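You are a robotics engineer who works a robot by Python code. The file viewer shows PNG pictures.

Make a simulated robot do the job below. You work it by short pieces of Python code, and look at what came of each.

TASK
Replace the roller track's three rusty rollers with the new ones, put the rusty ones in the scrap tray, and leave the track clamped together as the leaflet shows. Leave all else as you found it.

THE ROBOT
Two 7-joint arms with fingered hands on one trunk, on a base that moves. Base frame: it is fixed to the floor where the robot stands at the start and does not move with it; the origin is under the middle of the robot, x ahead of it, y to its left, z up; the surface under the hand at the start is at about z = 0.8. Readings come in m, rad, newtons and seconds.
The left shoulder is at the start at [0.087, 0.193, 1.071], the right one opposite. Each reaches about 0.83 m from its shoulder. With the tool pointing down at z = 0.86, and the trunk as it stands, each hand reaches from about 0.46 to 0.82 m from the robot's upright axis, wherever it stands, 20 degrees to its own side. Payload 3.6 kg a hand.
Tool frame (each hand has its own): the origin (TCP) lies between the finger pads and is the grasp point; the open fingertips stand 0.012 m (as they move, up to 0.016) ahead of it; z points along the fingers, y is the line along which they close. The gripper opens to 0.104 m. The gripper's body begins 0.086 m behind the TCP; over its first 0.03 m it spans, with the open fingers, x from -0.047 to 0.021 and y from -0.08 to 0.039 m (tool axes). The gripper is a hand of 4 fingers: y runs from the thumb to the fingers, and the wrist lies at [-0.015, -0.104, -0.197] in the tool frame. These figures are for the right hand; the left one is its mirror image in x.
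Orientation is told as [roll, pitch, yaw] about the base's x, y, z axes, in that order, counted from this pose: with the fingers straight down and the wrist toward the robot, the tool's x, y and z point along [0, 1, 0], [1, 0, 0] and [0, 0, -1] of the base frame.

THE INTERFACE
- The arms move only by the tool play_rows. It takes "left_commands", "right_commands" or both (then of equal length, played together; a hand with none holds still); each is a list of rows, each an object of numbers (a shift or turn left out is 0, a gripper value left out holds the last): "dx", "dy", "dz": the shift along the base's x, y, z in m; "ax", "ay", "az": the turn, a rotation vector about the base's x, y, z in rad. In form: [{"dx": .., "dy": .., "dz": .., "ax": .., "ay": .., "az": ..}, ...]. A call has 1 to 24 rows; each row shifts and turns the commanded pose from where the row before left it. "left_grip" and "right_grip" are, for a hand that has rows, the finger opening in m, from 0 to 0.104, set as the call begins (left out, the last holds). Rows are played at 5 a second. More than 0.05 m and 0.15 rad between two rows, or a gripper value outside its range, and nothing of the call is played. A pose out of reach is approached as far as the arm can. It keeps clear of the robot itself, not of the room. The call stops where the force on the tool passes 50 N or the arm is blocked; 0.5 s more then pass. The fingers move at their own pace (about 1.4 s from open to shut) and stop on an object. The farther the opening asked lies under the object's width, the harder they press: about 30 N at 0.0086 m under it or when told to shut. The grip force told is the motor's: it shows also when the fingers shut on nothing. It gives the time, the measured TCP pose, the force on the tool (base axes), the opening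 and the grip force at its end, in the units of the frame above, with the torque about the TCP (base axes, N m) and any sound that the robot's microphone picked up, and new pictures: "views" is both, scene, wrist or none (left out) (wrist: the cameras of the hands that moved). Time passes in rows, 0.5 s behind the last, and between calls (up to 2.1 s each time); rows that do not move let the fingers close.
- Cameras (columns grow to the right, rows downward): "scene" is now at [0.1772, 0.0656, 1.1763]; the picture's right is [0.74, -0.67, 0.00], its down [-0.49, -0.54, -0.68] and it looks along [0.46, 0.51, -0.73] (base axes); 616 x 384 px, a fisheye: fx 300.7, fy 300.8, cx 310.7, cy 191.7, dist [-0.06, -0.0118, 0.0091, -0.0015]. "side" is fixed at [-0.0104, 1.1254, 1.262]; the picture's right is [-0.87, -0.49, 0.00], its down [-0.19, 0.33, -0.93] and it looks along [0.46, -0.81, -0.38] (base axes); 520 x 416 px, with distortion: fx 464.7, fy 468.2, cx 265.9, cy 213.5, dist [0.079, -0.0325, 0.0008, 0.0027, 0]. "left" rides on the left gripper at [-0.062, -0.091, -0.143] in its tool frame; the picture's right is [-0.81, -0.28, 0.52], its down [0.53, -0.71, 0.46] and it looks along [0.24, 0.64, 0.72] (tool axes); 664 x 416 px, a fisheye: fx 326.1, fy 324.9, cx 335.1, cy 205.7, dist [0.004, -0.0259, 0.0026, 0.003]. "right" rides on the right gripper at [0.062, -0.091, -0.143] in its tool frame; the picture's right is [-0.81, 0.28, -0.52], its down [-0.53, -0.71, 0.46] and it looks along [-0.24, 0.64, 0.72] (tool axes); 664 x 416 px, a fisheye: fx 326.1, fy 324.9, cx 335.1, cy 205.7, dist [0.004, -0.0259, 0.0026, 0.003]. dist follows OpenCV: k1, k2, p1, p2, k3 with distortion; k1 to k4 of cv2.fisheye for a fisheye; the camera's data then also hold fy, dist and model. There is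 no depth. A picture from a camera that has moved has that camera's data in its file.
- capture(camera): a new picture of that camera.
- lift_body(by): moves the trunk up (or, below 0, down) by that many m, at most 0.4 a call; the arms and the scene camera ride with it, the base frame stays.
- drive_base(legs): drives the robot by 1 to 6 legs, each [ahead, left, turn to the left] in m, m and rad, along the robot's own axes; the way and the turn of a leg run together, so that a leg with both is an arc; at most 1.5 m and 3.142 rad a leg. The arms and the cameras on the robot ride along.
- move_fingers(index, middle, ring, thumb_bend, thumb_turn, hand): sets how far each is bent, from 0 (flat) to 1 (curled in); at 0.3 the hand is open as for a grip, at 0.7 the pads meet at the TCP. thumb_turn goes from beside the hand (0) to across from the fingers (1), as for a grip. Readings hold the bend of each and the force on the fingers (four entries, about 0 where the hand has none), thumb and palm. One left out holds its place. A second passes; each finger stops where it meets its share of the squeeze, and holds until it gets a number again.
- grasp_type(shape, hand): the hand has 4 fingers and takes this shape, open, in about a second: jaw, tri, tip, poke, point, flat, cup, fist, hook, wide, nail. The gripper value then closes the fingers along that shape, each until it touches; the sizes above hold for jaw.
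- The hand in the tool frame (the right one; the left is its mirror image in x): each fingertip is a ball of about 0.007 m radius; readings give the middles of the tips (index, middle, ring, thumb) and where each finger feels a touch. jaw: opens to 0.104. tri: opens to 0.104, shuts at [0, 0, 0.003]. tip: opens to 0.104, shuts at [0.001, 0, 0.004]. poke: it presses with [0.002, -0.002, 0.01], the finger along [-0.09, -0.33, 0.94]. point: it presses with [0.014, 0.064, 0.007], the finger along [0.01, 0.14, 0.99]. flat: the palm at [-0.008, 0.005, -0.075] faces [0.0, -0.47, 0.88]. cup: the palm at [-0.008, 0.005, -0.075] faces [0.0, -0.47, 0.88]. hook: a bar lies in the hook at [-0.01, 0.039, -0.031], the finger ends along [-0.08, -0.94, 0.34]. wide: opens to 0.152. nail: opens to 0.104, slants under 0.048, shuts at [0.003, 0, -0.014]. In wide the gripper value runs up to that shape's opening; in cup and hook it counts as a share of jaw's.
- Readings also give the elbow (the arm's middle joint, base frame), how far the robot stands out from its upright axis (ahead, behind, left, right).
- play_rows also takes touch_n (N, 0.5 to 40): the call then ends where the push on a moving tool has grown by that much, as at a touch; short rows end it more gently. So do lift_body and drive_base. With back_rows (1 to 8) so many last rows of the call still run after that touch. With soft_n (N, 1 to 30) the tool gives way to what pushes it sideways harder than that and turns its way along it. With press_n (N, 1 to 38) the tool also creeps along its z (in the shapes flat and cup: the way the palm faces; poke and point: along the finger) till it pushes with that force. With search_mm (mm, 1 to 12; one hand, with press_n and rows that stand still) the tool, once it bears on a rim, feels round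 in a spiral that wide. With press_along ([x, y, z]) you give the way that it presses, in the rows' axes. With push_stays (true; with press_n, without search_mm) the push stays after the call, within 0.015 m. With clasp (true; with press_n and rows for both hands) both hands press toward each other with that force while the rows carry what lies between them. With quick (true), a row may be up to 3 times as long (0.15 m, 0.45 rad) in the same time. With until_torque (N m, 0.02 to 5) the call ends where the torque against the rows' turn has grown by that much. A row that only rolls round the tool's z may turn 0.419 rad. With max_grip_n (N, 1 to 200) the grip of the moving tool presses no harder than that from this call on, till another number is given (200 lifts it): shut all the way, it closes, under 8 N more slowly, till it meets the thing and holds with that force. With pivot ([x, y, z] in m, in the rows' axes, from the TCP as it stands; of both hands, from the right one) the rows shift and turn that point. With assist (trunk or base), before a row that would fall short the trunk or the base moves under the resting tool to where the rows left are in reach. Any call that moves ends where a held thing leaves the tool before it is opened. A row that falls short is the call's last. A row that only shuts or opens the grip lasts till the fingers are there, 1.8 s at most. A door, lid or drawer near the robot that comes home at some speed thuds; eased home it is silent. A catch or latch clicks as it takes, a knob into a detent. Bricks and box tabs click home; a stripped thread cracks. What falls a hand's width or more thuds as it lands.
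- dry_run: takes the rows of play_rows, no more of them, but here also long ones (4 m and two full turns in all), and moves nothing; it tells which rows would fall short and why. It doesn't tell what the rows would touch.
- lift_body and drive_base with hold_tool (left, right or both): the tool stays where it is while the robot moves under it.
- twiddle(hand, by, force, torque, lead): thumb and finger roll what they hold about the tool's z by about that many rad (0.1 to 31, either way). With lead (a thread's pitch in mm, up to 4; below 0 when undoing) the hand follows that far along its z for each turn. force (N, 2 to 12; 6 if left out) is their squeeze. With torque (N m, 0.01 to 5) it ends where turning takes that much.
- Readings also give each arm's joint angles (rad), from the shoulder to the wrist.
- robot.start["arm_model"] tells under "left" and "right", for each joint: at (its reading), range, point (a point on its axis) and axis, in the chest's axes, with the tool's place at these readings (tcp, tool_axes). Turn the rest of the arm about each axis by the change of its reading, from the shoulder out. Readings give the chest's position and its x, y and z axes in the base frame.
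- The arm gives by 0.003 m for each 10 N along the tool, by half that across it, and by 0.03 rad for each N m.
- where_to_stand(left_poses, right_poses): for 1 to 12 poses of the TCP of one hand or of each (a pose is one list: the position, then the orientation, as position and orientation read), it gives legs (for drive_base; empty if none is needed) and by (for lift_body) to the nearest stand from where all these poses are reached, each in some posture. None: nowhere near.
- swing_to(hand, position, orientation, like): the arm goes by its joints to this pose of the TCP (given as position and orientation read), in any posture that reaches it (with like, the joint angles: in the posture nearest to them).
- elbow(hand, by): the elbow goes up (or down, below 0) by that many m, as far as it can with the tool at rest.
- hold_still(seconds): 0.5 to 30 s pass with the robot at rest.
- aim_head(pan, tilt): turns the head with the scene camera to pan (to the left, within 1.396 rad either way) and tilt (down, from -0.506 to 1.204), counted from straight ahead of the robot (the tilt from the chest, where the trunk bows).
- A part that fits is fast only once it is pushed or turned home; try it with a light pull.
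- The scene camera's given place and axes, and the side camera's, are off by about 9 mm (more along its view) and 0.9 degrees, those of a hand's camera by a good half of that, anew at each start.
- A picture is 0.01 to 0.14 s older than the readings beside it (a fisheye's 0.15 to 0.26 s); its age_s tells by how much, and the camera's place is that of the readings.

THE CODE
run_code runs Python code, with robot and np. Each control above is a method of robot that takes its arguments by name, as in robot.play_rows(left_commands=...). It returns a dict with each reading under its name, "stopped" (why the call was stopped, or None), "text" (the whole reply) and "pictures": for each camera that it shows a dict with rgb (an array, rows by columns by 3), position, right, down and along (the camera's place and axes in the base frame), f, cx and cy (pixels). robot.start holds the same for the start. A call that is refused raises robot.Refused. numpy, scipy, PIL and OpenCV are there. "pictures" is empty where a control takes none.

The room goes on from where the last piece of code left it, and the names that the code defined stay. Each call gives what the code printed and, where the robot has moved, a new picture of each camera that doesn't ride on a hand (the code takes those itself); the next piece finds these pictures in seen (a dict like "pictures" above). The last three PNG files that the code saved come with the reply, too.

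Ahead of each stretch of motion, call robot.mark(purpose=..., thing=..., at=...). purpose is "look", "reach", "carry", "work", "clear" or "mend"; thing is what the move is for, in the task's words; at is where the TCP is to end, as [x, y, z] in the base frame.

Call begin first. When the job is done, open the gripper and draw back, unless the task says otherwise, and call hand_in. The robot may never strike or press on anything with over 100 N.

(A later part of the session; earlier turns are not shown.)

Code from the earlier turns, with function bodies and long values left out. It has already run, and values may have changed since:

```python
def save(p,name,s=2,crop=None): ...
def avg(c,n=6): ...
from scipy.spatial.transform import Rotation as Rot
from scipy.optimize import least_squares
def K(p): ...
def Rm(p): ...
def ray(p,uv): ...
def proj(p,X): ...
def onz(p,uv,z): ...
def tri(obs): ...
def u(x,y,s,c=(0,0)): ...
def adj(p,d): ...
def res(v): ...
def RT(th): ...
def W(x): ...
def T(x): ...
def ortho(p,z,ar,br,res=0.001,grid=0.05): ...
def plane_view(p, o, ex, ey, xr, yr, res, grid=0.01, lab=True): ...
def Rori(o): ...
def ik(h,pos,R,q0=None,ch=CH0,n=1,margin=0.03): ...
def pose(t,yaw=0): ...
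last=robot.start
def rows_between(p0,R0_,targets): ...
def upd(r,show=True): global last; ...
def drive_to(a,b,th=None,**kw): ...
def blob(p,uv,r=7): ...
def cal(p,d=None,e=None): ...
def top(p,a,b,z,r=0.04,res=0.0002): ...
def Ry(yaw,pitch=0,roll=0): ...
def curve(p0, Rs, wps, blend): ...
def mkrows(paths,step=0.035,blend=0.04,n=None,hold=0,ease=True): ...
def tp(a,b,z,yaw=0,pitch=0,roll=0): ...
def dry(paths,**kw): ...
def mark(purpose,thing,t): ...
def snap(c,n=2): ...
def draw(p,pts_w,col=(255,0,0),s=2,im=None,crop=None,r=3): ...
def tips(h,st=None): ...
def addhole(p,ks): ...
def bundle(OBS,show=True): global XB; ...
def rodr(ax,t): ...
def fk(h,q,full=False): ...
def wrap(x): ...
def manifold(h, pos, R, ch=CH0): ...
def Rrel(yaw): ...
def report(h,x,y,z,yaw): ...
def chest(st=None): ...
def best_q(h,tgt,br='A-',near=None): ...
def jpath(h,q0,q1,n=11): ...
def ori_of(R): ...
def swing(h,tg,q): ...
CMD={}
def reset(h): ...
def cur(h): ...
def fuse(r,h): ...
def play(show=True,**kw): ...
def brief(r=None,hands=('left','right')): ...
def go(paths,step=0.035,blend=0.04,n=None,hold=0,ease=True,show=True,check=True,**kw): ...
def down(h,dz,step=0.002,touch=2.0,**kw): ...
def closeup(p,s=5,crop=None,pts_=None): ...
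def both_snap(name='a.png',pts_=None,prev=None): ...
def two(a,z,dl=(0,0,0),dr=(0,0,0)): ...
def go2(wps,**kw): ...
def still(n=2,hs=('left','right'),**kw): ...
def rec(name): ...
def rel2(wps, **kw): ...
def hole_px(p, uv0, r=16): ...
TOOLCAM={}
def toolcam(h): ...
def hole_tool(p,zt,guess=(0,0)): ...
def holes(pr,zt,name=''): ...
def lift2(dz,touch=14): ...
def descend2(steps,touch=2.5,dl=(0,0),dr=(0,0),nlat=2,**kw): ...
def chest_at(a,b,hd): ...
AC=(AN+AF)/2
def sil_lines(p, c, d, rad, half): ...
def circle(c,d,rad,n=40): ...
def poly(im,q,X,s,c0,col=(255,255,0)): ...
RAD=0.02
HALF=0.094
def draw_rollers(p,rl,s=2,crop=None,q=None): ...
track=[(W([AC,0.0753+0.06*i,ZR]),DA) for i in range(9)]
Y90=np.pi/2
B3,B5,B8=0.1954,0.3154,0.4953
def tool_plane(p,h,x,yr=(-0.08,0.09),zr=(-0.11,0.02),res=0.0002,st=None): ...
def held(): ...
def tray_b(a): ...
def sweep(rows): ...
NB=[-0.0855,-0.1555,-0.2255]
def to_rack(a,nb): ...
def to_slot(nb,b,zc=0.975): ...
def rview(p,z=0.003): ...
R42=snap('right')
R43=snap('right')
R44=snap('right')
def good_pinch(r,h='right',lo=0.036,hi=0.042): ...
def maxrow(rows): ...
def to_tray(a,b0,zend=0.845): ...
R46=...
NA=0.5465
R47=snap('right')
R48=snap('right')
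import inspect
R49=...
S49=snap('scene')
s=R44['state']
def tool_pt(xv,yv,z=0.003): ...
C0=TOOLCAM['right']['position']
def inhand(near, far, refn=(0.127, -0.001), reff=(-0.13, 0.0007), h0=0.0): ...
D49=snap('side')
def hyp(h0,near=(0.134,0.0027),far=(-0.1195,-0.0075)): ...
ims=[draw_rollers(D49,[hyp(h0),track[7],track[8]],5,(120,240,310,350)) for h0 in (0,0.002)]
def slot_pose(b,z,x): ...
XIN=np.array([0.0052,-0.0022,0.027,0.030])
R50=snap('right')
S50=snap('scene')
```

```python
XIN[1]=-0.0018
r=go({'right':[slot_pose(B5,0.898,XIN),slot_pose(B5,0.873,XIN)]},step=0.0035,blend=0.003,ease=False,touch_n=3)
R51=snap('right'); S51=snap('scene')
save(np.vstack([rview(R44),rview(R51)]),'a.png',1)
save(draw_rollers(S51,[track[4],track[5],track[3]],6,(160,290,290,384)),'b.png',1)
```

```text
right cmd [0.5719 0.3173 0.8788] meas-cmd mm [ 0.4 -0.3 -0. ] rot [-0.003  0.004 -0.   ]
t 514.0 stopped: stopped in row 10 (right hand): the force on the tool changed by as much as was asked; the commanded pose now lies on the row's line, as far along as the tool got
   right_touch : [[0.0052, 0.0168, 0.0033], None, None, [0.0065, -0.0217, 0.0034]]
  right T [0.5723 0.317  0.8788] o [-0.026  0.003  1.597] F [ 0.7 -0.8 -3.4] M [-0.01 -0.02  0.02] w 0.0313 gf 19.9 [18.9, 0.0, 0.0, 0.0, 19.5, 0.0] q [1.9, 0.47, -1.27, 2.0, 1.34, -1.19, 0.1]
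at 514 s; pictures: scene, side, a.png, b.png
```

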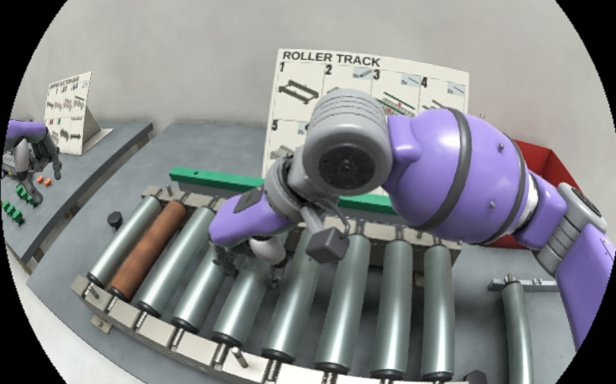

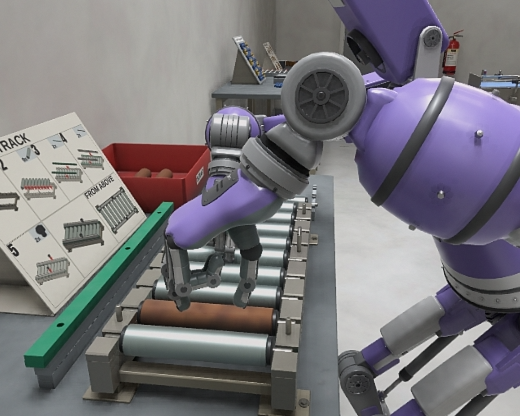

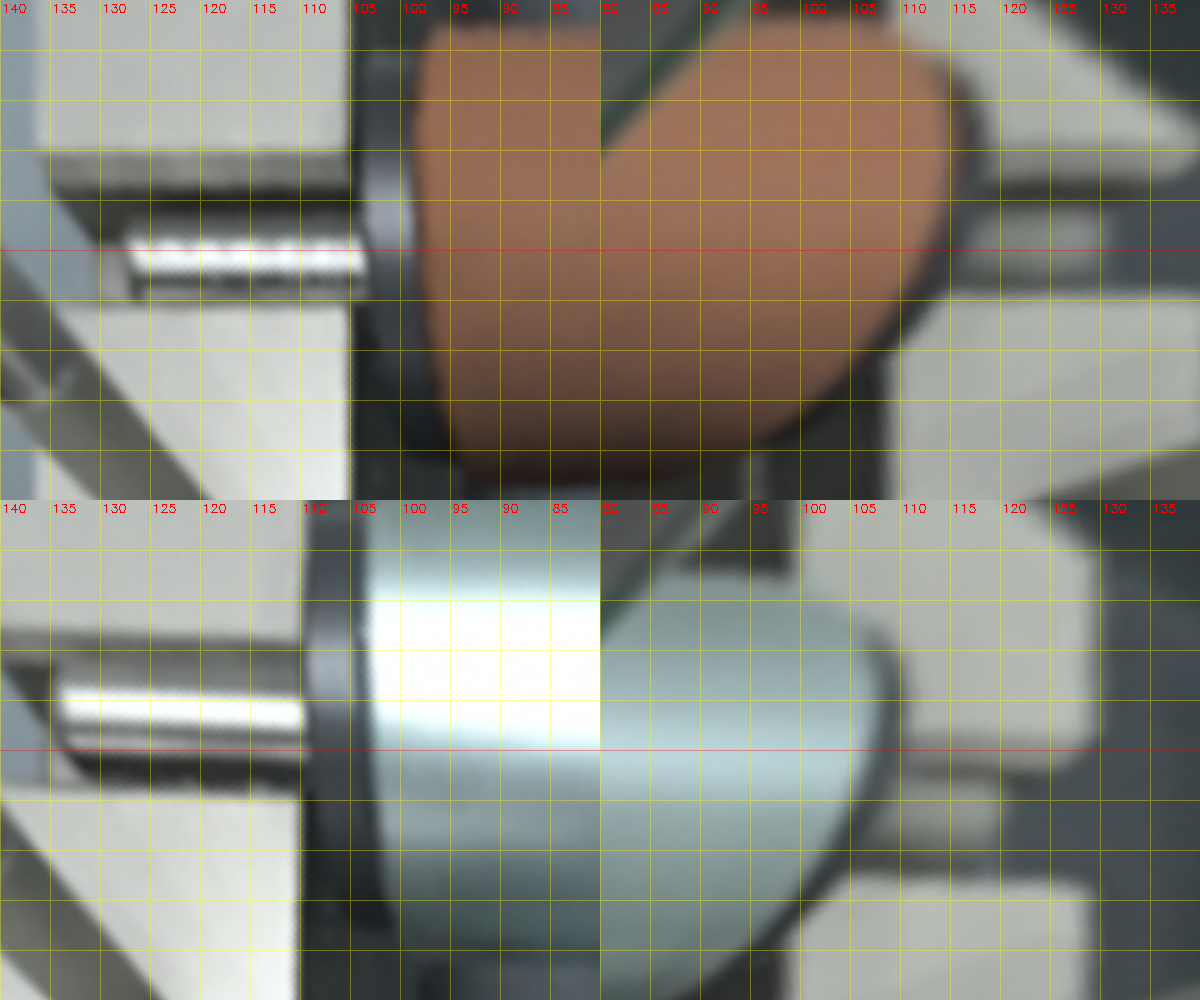

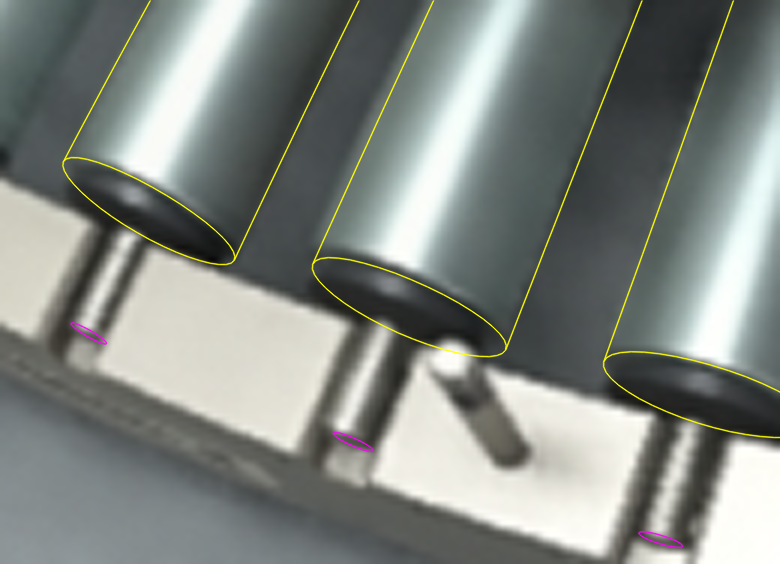

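```python
r=down('right',0.0025,0.00125,2.5)
mark('clear','new roller 2',[AC,B5,0.93])
r=still(2,['right'],right_grip=0.042)
print(r['right_finger forces'])
p0=CMD['right']
w=[slot_pose(B5,0.915,XIN),tp(AC,B5+0.03,0.95,Y90),tp(AC,B8-0.02,0.95,Y90),tp(AC,B8,0.925,Y90),tp(AC,B8,0.905,Y90)]
rows=mkrows({'right':w},step=0.028,hold=2); print(len(rows['right_commands']),maxrow(rows['right_commands']))
print(robot.dry_run(**rows)['text'][:600])
R52=snap('right'); save(np.vstack([rview(R44),rview(R52)]),'a.png',1)
```

```text
right cmd [0.5719 0.3173 0.8784] meas-cmd mm [-0.2 -0.6 -0. ] rot [-0.002  0.004  0.003]
t 515.0 stopped: stopped in row 2 (right hand): the force on the tool changed by as much as was asked; the commanded pose now lies on the row's line, as far along as the tool got
   right_touch : [[0.0022, 0.0167, 0.0035], None, None, [0.0037, -0.022, 0.0028]]
  right T [0.5717 0.3167 0.8784] o [-0.026  0.002  1.6  ] F [-0.  -2.2 -2.6] M [ 0.01 -0.04  0.1 ] w 0.0305 gf 19.5 [18.5, 0.1, 0.0, 0.1, 19.8, 0.0] q [1.9, 0.47, -1.27, 2.0, 1.34, -1.19, 0.1]
  right cmd [0.5719 0.3173 0.8784] meas-cmd mm [ 0.6 -0.2  0.9] rot [ 0.001 -0.005  0.003]
t 516.4 stopped: None
   right_touch : [[0.0032, 0.041, -0.0063], None, None, None]
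  right T [0.5725 0.3171 0.8793] o [-0.035  0.     1.6  ] F [-0.  -1.1 -0.7] M [ 0.08 -0.06  0.01] w 0.0432 gf 0.1 [2.2, 0.1, 0.1, 0.0, 0.0, 0.0] q [1.9, 0.47, -1.27, 2.0, 1.33, -1.19, 0.1]
[2.2, 0.1, 0.1, 0.0, 0.0, 0.0]
15 (np.float64(0.026337905794464163), np.float64(0.018541981762642705))
every row is in reach
right fingertips at the last pose, as now bent (base frame): [[0.322, 0.699, 0.902], [0.342, 0.675, 0.963], [0.359, 0.68, 0.97], [0.342, 0.645, 0.903]]
at 516 s; pictures: scene, side, a.png
```

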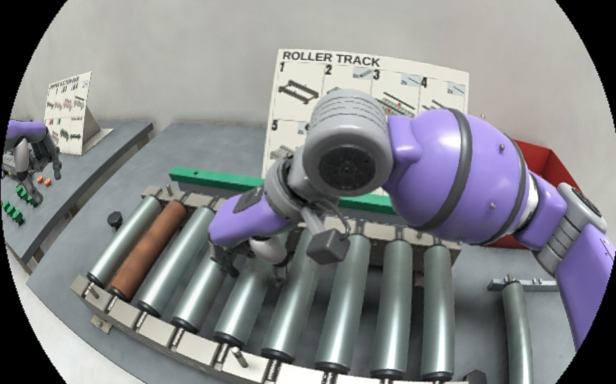

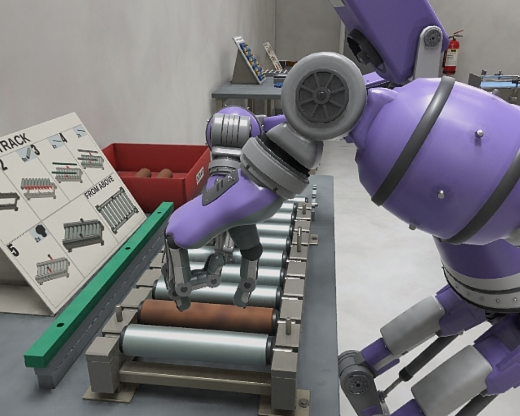

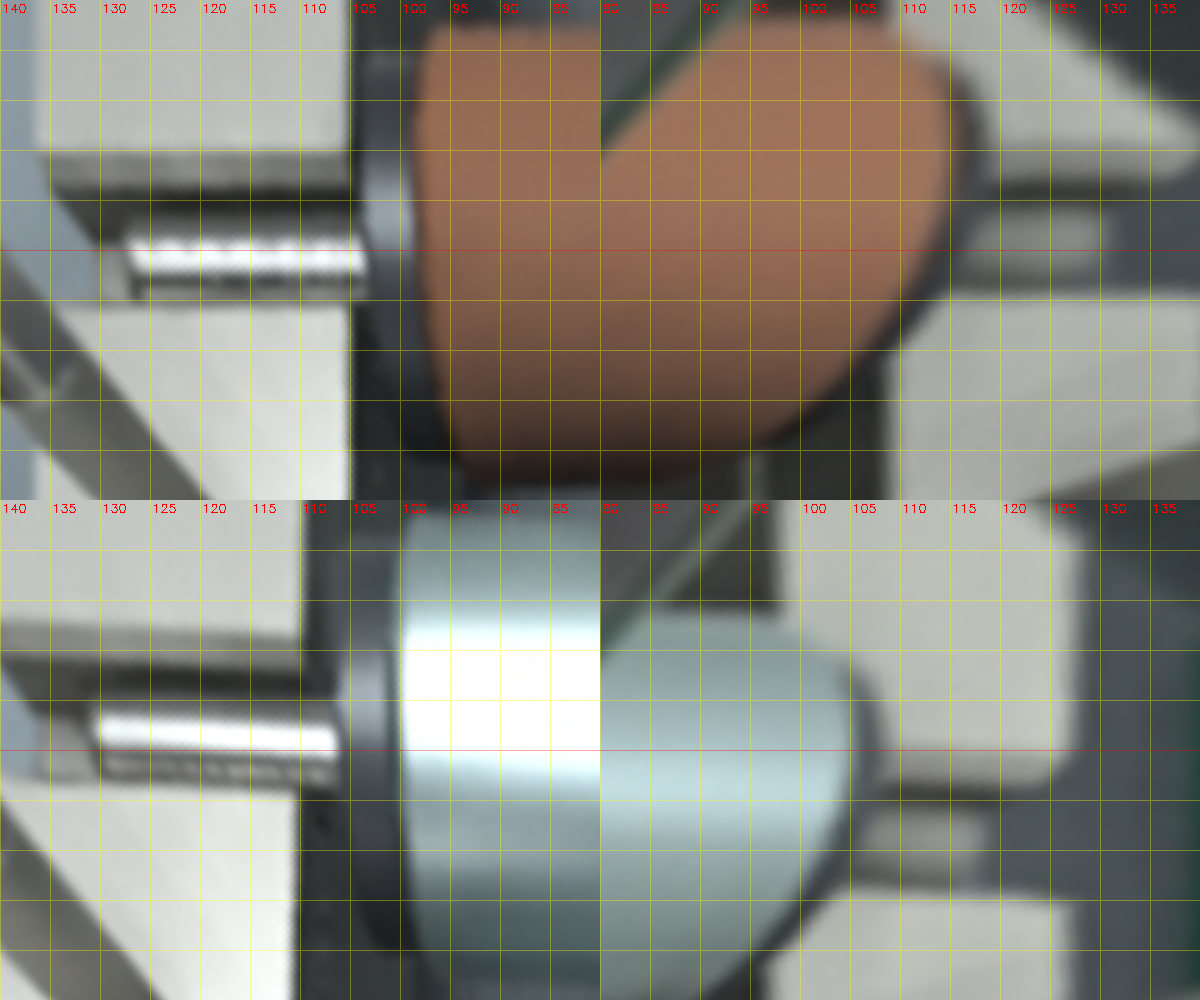

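```python
mark('reach','rusty roller 3',[AC,B8,0.8778])
w=[tp(AC+0.004,B5,0.89,Y90+0.02),tp(AC+0.002,B5,0.925,Y90),tp(AC,B5+0.03,0.95,Y90),tp(AC,B8-0.02,0.95,Y90),tp(AC,B8,0.925,Y90),tp(AC,B8,0.905,Y90)]
r=go({'right':w},step=0.028,hold=2,blend=0.02)
R53=snap('right'); S53=snap('scene')
save(np.vstack([rview(R43),rview(R53)]),'a.png',1)
save(draw_rollers(S53,list(track),3,(50,170,480,384)),'b.png',1)
print(T(np.array(R43['state']['right_position'])))
save(draw_rollers(R53,list(track),1.5),'c.png',1)
```

```text
right cmd [0.567  0.4956 0.9054] meas-cmd mm [1.1 1.4 1.6] rot [-0.003 -0.006  0.003]
t 519.7 stopped: None
  right T [0.5678 0.4967 0.9066] o [-0.006  0.003  1.573] F [-0.4 -0.5 -0.4] M [ 0.02  0.02 -0.01] w 0.0409 gf 0.1 [0.1, 0.1, 0.0, 0.1, 0.1, 0.1] q [2.16, -0.08, -1.48, 1.36, 1.48, -1.02, 0.11]
[0.5682 0.3134 0.8787]
at 520 s; pictures: scene, side, a.png, b.png, c.png
```

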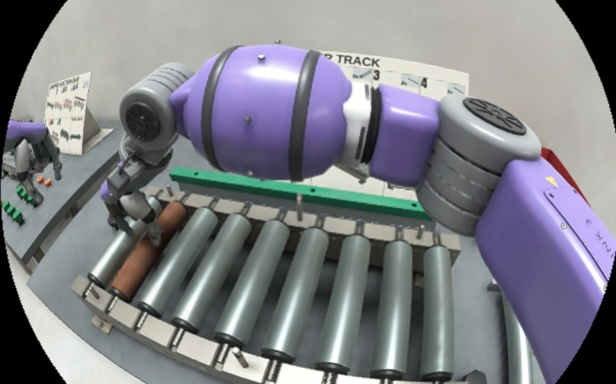

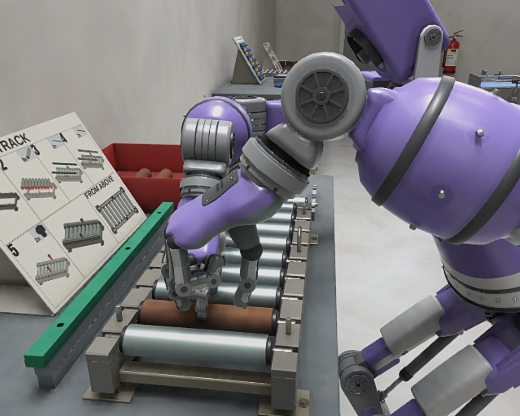

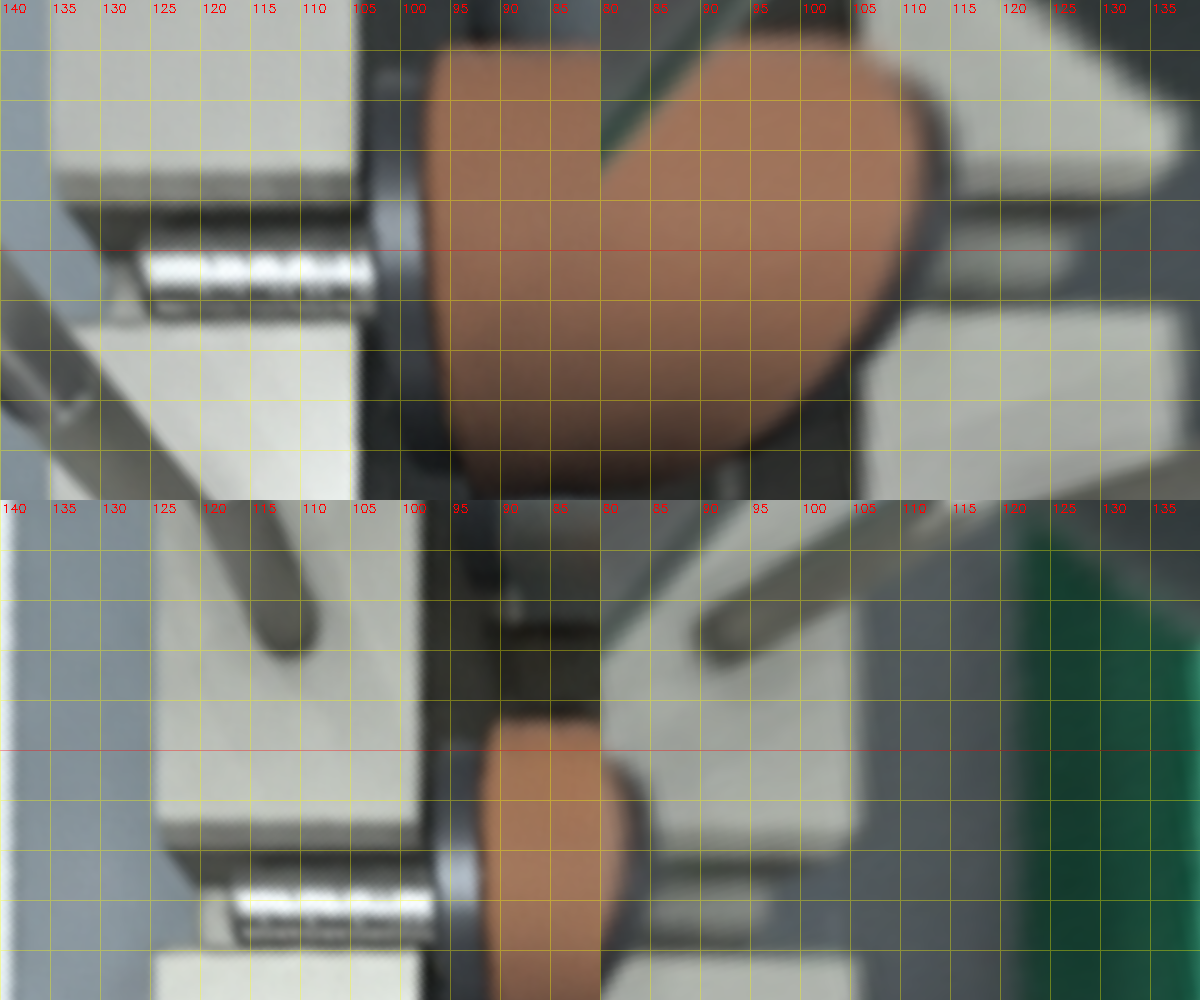

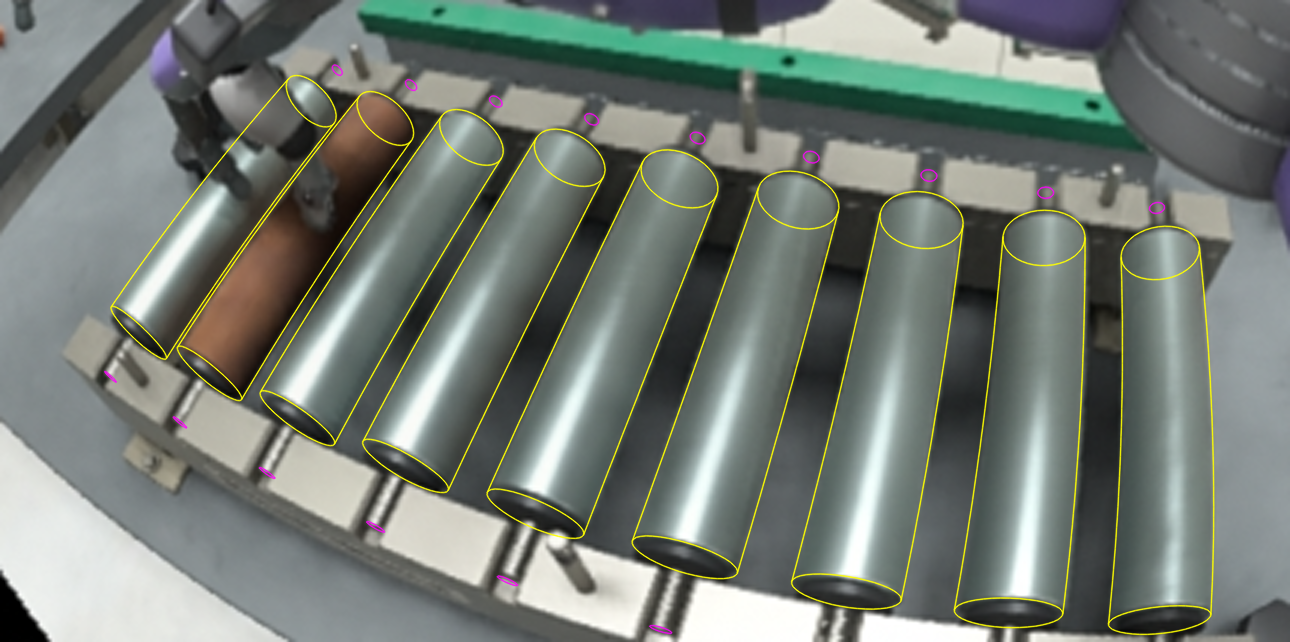

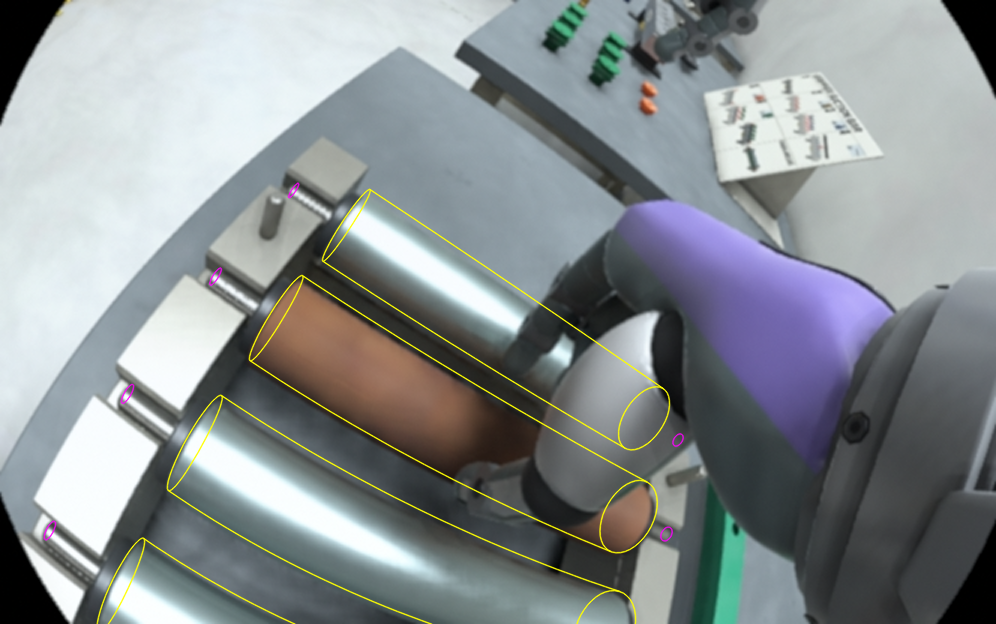

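```python
print(T(np.array(R42['state']['right_position'])),T(np.array(R53['state']['right_position'])))
save(np.vstack([rview(R42,0.031),rview(R53,0.031)]),'a.png',1)
```

```text
[0.5659 0.315  0.9041] [0.5678 0.4967 0.9066]
at 520 s; pictures: a.png
```

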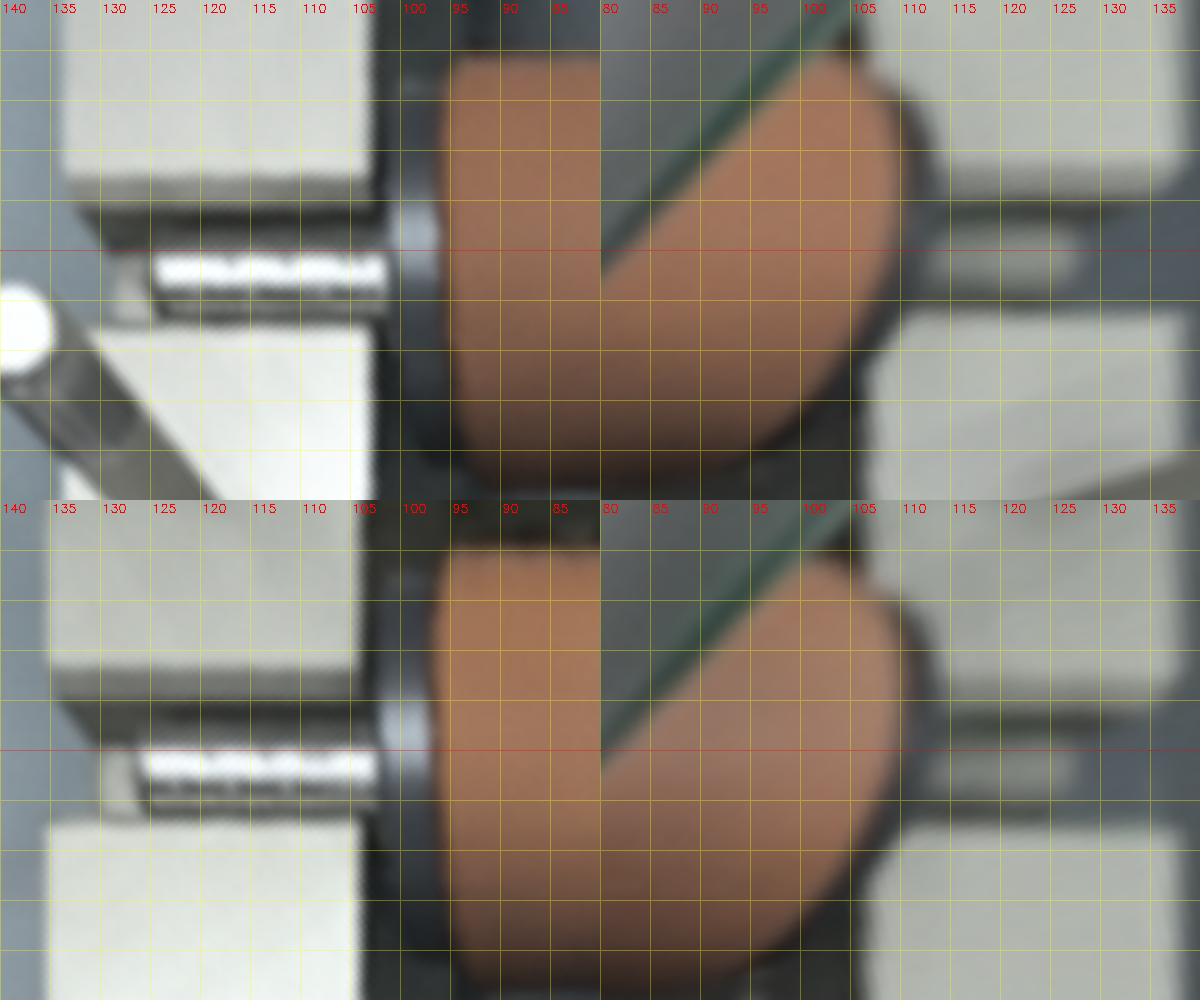

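```python
r=go({'right':[tp(AC-0.0005,B8-0.0002,0.8778,Y90)]},step=0.0045,ease=False,touch_n=2.5)
if not r['stopped']:
    R54=snap('right')
    r=still(3,['right'],right_grip=0.0,max_grip_n=20)
    print(good_pinch(r))
    R55=snap('right')
    save(np.vstack([rview(R44),rview(R55)]),'a.png',1)
w=to_tray(0.833,B8)
for x in w: print(T(x[0]).round(4))
print(tray_b(0.833))
```

```text
right cmd [0.5663 0.4952 0.8781] meas-cmd mm [0.  0.5 1.3] rot [-0.001 -0.006  0.002]
t 521.5 stopped: None
  right T [0.5663 0.4956 0.8791] o [-0.006  0.001  1.572] F [ 0.1 -0.6  0.6] M [0.02 0.   0.01] w 0.0409 gf 0.0 [0.1, 0.1, 0.0, 0.1, 0.3, 0.1] q [2.12, -0.07, -1.51, 1.37, 1.44, -0.98, 0.11]
  right cmd [0.5663 0.4952 0.8781] meas-cmd mm [-0.3  0.5  0.6] rot [-0.003 -0.002  0.003]
t 523.0 stopped: None
   right_touch : [[-0.0016, 0.0175, 0.0037], None, None, [-0.0003, -0.0216, 0.0035]]
  right T [0.566  0.4957 0.8787] o [-0.003  0.003  1.574] F [-0.1 -0.4  0.1] M [0.   0.   0.03] w 0.0313 gf 20.4 [19.2, 0.0, 0.0, 0.0, 19.6, 0.0] q [2.11, -0.07, -1.51, 1.37, 1.44, -0.98, 0.11]
True
[0.5668 0.4953 0.978 ]
[0.6   0.02  0.978]
[ 0.78   -0.1964  0.965 ]
[ 0.833  -0.2064  0.95  ]
[ 0.833  -0.2064  0.845 ]
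-0.20636
at 523 s; pictures: scene, side, a.png
```

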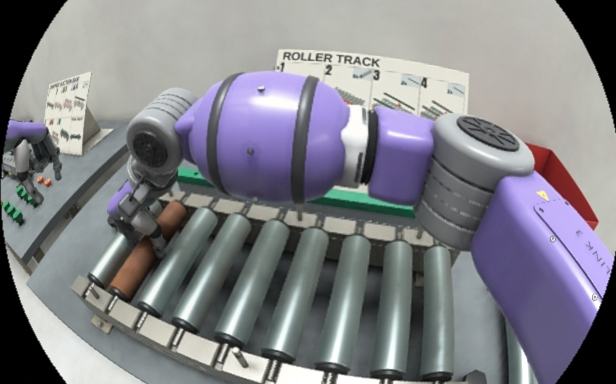

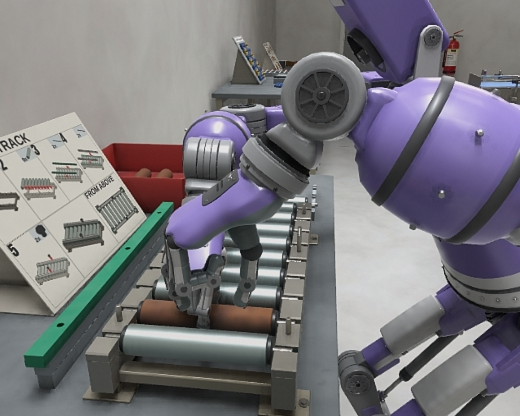

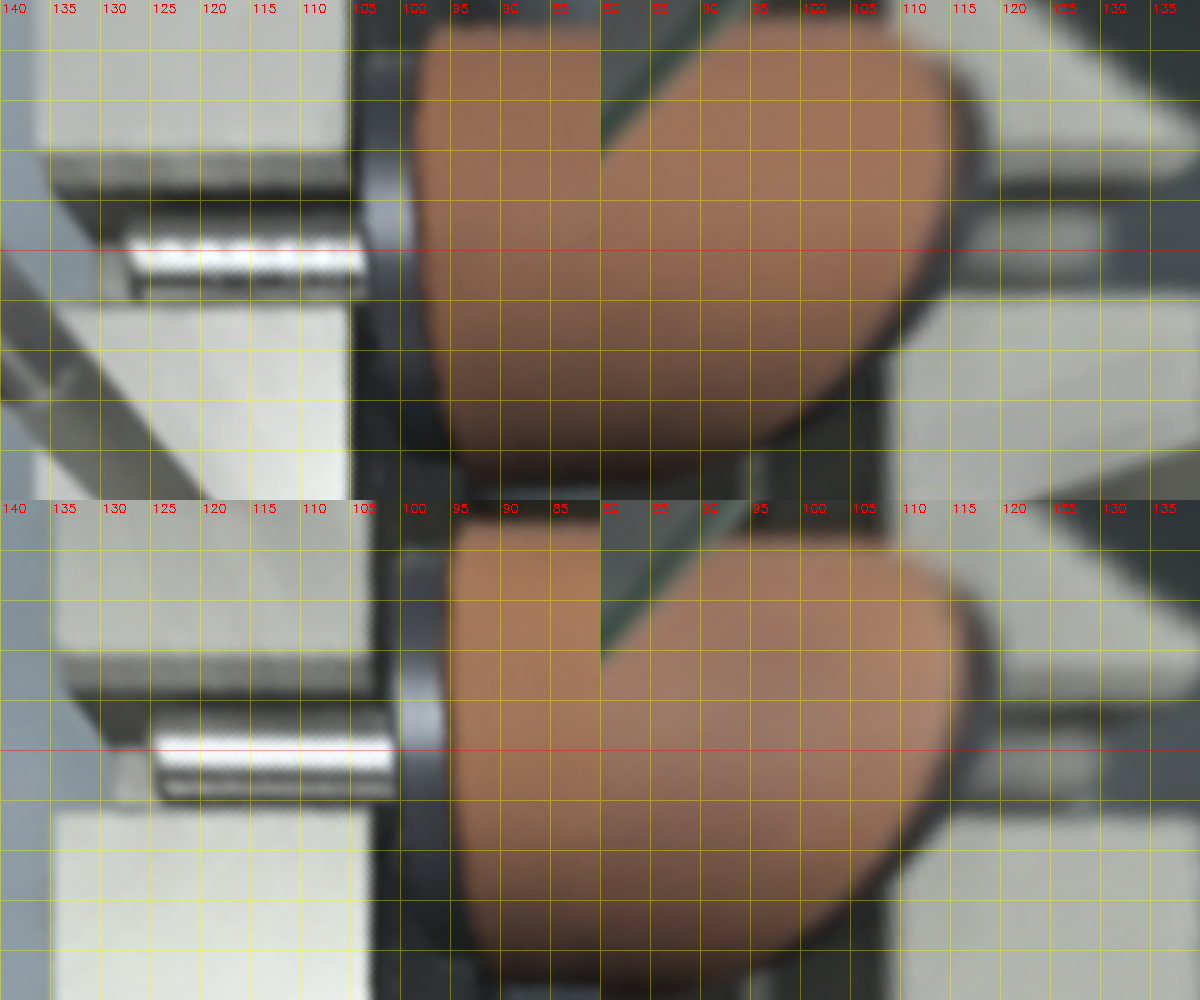

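```python
mark('carry','rusty roller 3',[0.833,tray_b(0.833),0.824])
r=go({'right':[tp(AC-0.0005,B8,0.93,Y90)]},step=0.014)
if not r['stopped'] and good_pinch(r):
    w=to_tray(0.833,B8)
    rows=mkrows({'right':w}); print(len(rows['right_commands']),maxrow(rows['right_commands']))
    print(robot.dry_run(**rows)['text'][:300])
    R56=snap('right'); save(np.vstack([rview(R44),rview(R56)]),'a.png',1)
    if maxrow(rows['right_commands'])[0]<0.0495 and maxrow(rows['right_commands'])[1]<0.149:
        r=go({'right':w})
        R57=snap('right'); save(R57,'b.png',1.5)
```

```text
right cmd [0.5663 0.4953 0.93  ] meas-cmd mm [-0.  -0.1  1.9] rot [ 0.    -0.006  0.002]
t 524.6 stopped: None
   right_touch : [[-0.0008, 0.0179, 0.0034], None, None, [0.0008, -0.0203, 0.003]]
  right T [0.5662 0.4952 0.9319] o [-0.006  0.     1.572] F [ 0.1  0.1 -3.2] M [ 0.03 -0.   -0.03] w 0.0311 gf 19.8 [19.4, 0.0, 0.0, 0.0, 19.2, 0.1] q [2.25, -0.08, -1.5, 1.35, 1.57, -1.01, 0.1]
24 (np.float64(0.050811283903344565), np.float64(0.12386566805006118))
every row is in reach
right fingertips at the last pose, as now bent (base frame): [[0.868, 0.137, 0.842], [0.848, 0.12, 0.904], [0.854, 0.104, 0.912], [0.824, 0.117, 0.843]]
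at 525 s; pictures: scene, side, a.png
```

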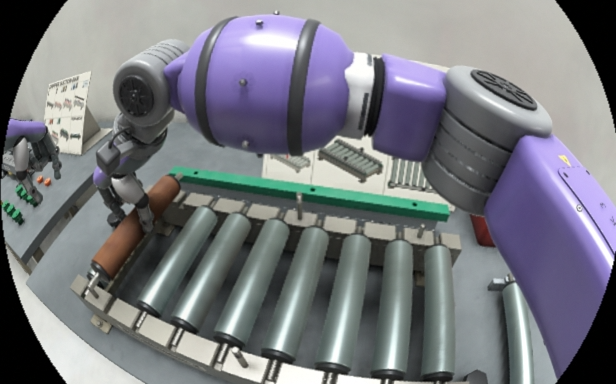

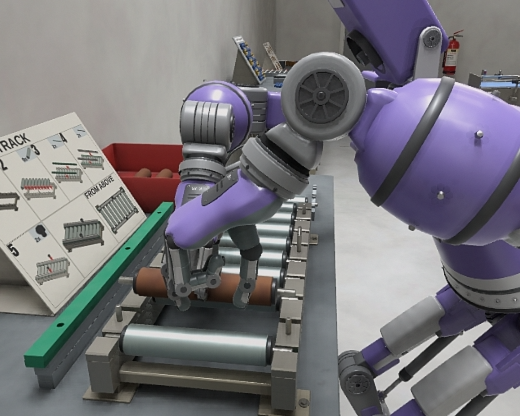

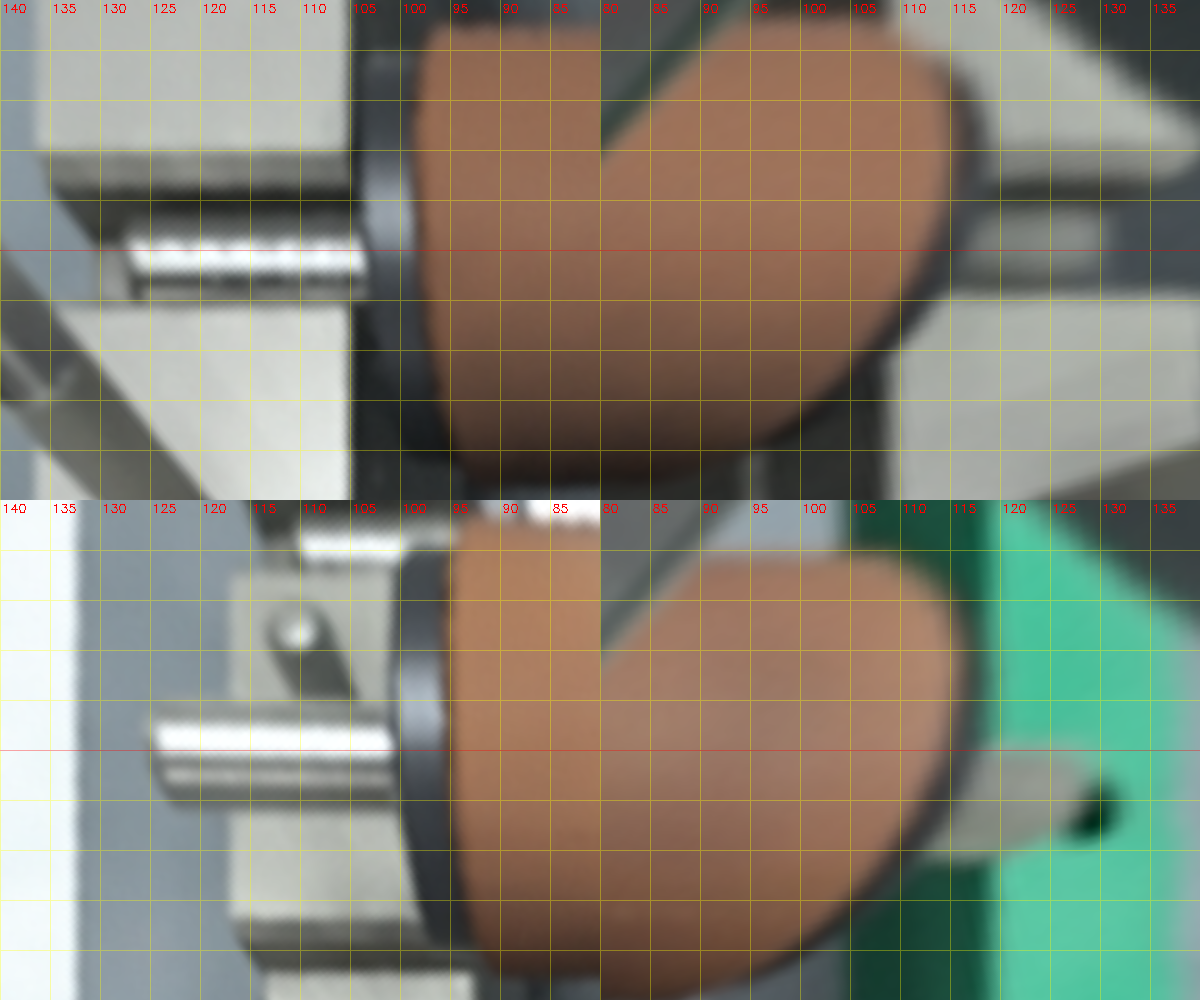

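```python
w=to_tray(0.833,B8,zend=0.885)
rows=mkrows({'right':w}); print(len(rows['right_commands']),maxrow(rows['right_commands']))
if maxrow(rows['right_commands'])[0]<0.0495:
    r=go({'right':w})
    R57=snap('right'); save(R57,'b.png',1.5)
```

```text
24 (np.float64(0.04898092744177656), np.float64(0.11719029926989251))
  right cmd [ 0.833  -0.2064  0.885 ] meas-cmd mm [ 0.4  0.8 -0.7] rot [ 0.    -0.002 -0.001]
t 529.8 stopped: None
   right_touch : [[0.0001, 0.0179, 0.004], None, None, [-0.0009, -0.0207, 0.0033]]
  right T [ 0.8334 -0.2056  0.8843] o [ 0.    -0.002  0.044] F [ 0.6 -0.6 -3.5] M [ 0.02 -0.01  0.01] w 0.0307 gf 20.3 [19.0, 0.0, 0.1, 0.0, 18.7, 0.0] q [2.16, 1.37, -1.55, 1.46, 1.37, -0.97, 0.34]
at 530 s; pictures: scene, side, b.png
```

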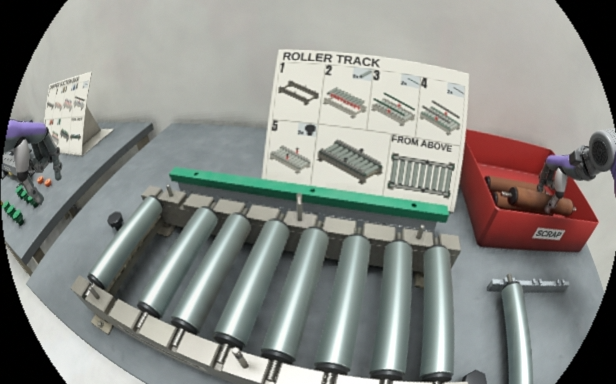

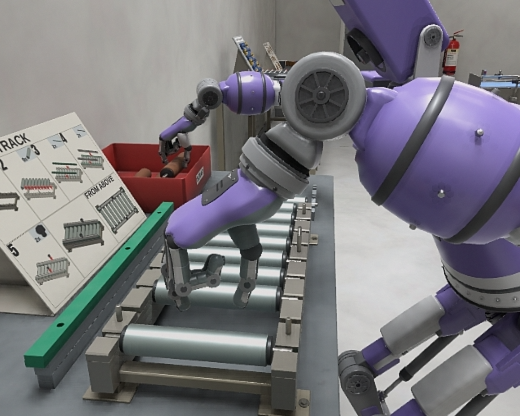

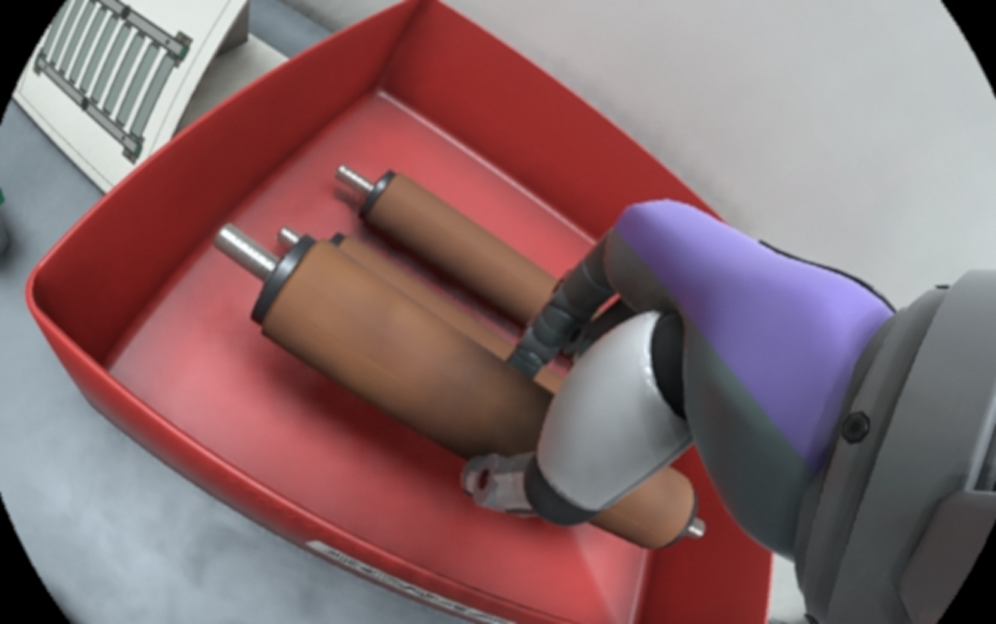

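```python
dv=CMD['right'][1][:,0]
im=draw_rollers(R57,[(W([0.893,tray_b(0.893),0.823]),dv),(W([0.955,tray_b(0.955),0.823]),dv),(W([0.833,tray_b(0.833),0.823]),dv)],2)
save(im,'a.png',1)
for uv in [(30,295),(100,375),(200,470),(300,532),(420,585)]:
    print(T(onz(cal(R57),np.array(uv)/1.5,0.90)).round(4))
```

```text
[ 0.7611 -0.0537  0.9   ]
[ 0.7592 -0.0895  0.9   ]
[ 0.7562 -0.1276  0.9   ]
[ 0.7568 -0.158   0.9   ]
[ 0.7591 -0.194   0.9   ]
at 530 s; pictures: a.png
```

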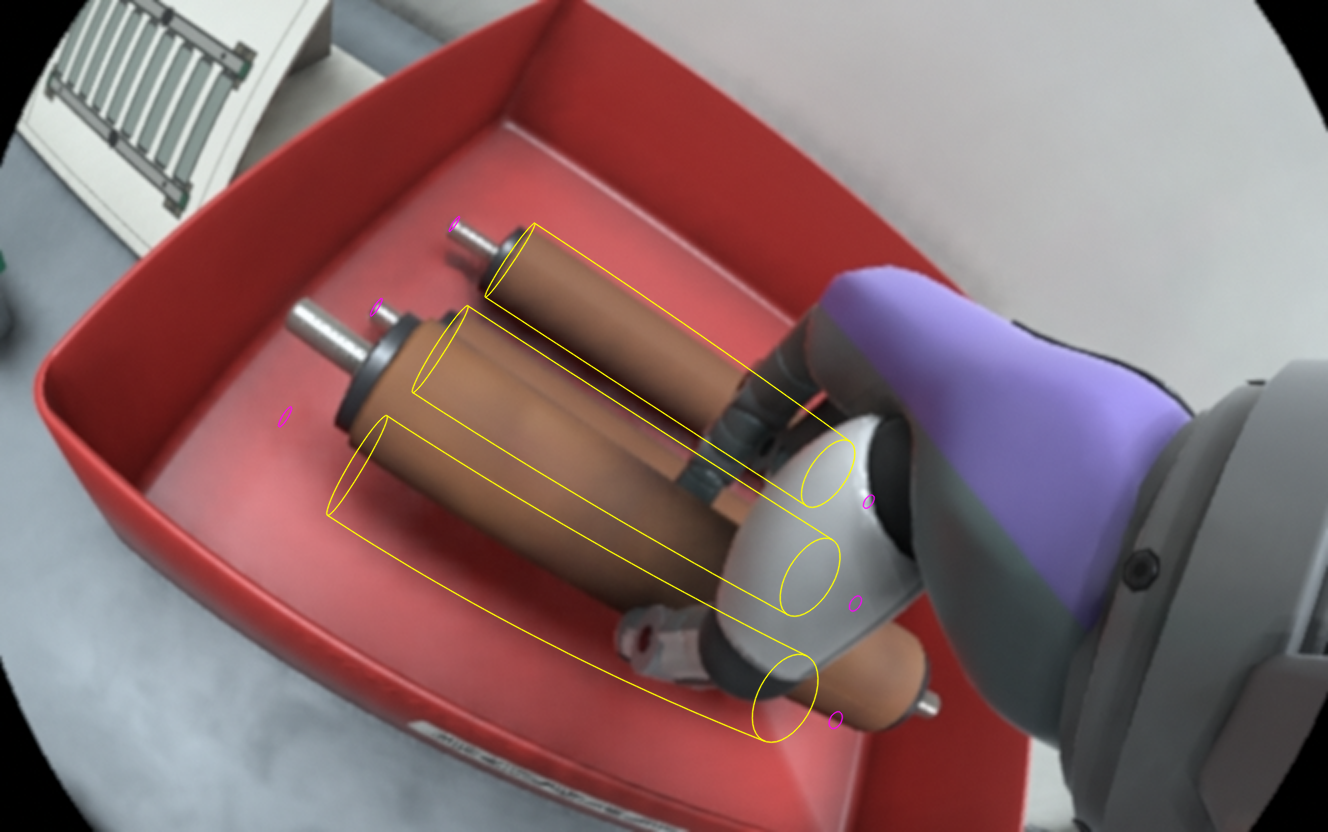

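```python
pc,Rc=CMD['right'][0].copy(),CMD['right'][1].copy()
tb=T(pc)
r=go({'right':[(W([0.828,tb[1],0.86]),Rc),(W([0.828,tb[1],0.818]),Rc)]},step=0.0045,ease=False,blend=0.005,touch_n=2.8)
if r['stopped'] and T(CMD['right'][0])[2]<0.830:
    mark('clear','rusty roller 3',[0.828,tb[1],0.95])
    r=still(2,['right'],right_grip=0.046)
w=to_rack(0.828,NB[0])
for x in w: print(T(x[0]).round(4))
rows=mkrows({'right':w},hold=2); print(len(rows['right_commands']),maxrow(rows['right_commands']))
print(robot.dry_run(**rows)['text'][:300])
print(T(np.array(R46['state']['right_position'])),T(np.array(R47['state']['right_position'])), R46['state']['right_gripper_width'])
```

```text
right cmd [ 0.828  -0.2064  0.8287] meas-cmd mm [ 0.   0.6 -0. ] rot [ 0.    -0.002 -0.001]
t 533.3 stopped: stopped in row 15 (right hand): the force on the tool changed by as much as was asked; the commanded pose now lies on the row's line, as far along as the tool got
   right_touch : [[-0.0017, 0.0181, 0.0039], None, None, [-0.0006, -0.0218, 0.004]]
  right T [ 0.828  -0.2057  0.8287] o [ 0.    -0.002  0.044] F [ 0.9 -0.8 -2.8] M [-0.03  0.01  0.01] w 0.0307 gf 19.3 [19.0, 0.0, 0.1, 0.1, 18.8, 0.0] q [2.04, 1.37, -1.58, 1.47, 1.32, -0.82, 0.39]
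  right cmd [ 0.828  -0.2061  0.8287] meas-cmd mm [-0.2  1.3 -0. ] rot [ 0.    -0.002 -0.001]
t 534.9 stopped: None
  right T [ 0.8278 -0.2051  0.8287] o [ 0.    -0.002  0.044] F [-0.2 -0.1 -0.5] M [0.02 0.02 0.02] w 0.0458 gf 0.0 [0.0, 0.0, 0.0, 0.0, 0.1, 0.0] q [2.03, 1.37, -1.58, 1.47, 1.32, -0.82, 0.39]
[ 0.828  -0.2066  0.9   ]
[ 0.798  -0.2066  0.95  ]
[ 0.66  -0.146  0.95 ]
[ 0.5465 -0.0855  0.91  ]
[ 0.5465 -0.0855  0.868 ]
24 (np.float64(0.0379237900209763), np.float64(0.10600133368745618))
every row is in reach
right fingertips at the last pose, as now bent (base frame): [[0.526, 0.159, 0.863], [0.546, 0.13, 0.914], [0.563, 0.134, 0.923], [0.549, 0.102, 0.864]]
[ 0.8945 -0.204   0.828 ] [ 0.5465 -0.156   0.8587] 0.0315
at 535 s; pictures: scene, side
```

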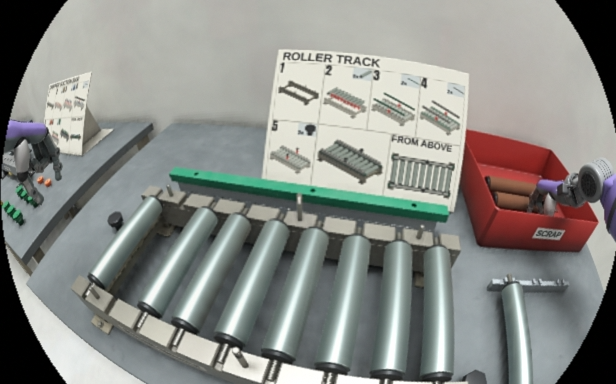

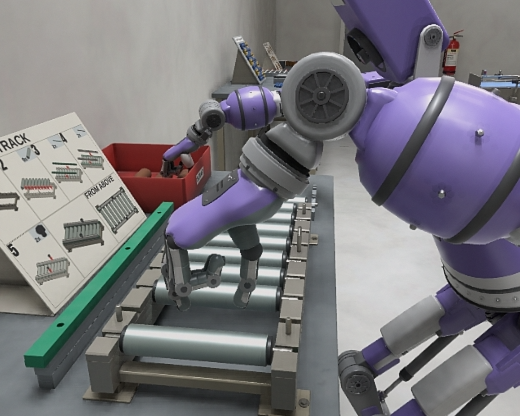

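```python
mark('reach','new roller 3',[NA,NB[0],0.8308])
w=to_rack(0.828,NB[0]-0.001)
w[-1]=tp(NA,NB[0]-0.001,0.86,Y90)
r=go({'right':w},hold=2)
R58=snap('right'); S58=snap('scene')
save(np.vstack([rview(R47,0.031),rview(R58,0.032)]),'a.png',1)
save(R58,'b.png',1.5)
```

```text
right cmd [ 0.5465 -0.0862  0.8597] meas-cmd mm [-0.1  1.4 -1.3] rot [-0.005  0.    -0.001]
t 539.8 stopped: None
  right T [ 0.5464 -0.0851  0.8587] o [0.    0.005 1.569] F [-0.2  0.2  0. ] M [0.02 0.02 0.  ] w 0.0454 gf 0.0 [0.0, 0.0, 0.1, 0.0, 0.0, 0.1] q [2.13, 1.83, -1.6, 2.21, 2.1, -1.17, -1.09]
at 540 s; pictures: scene, side, a.png, b.png
```

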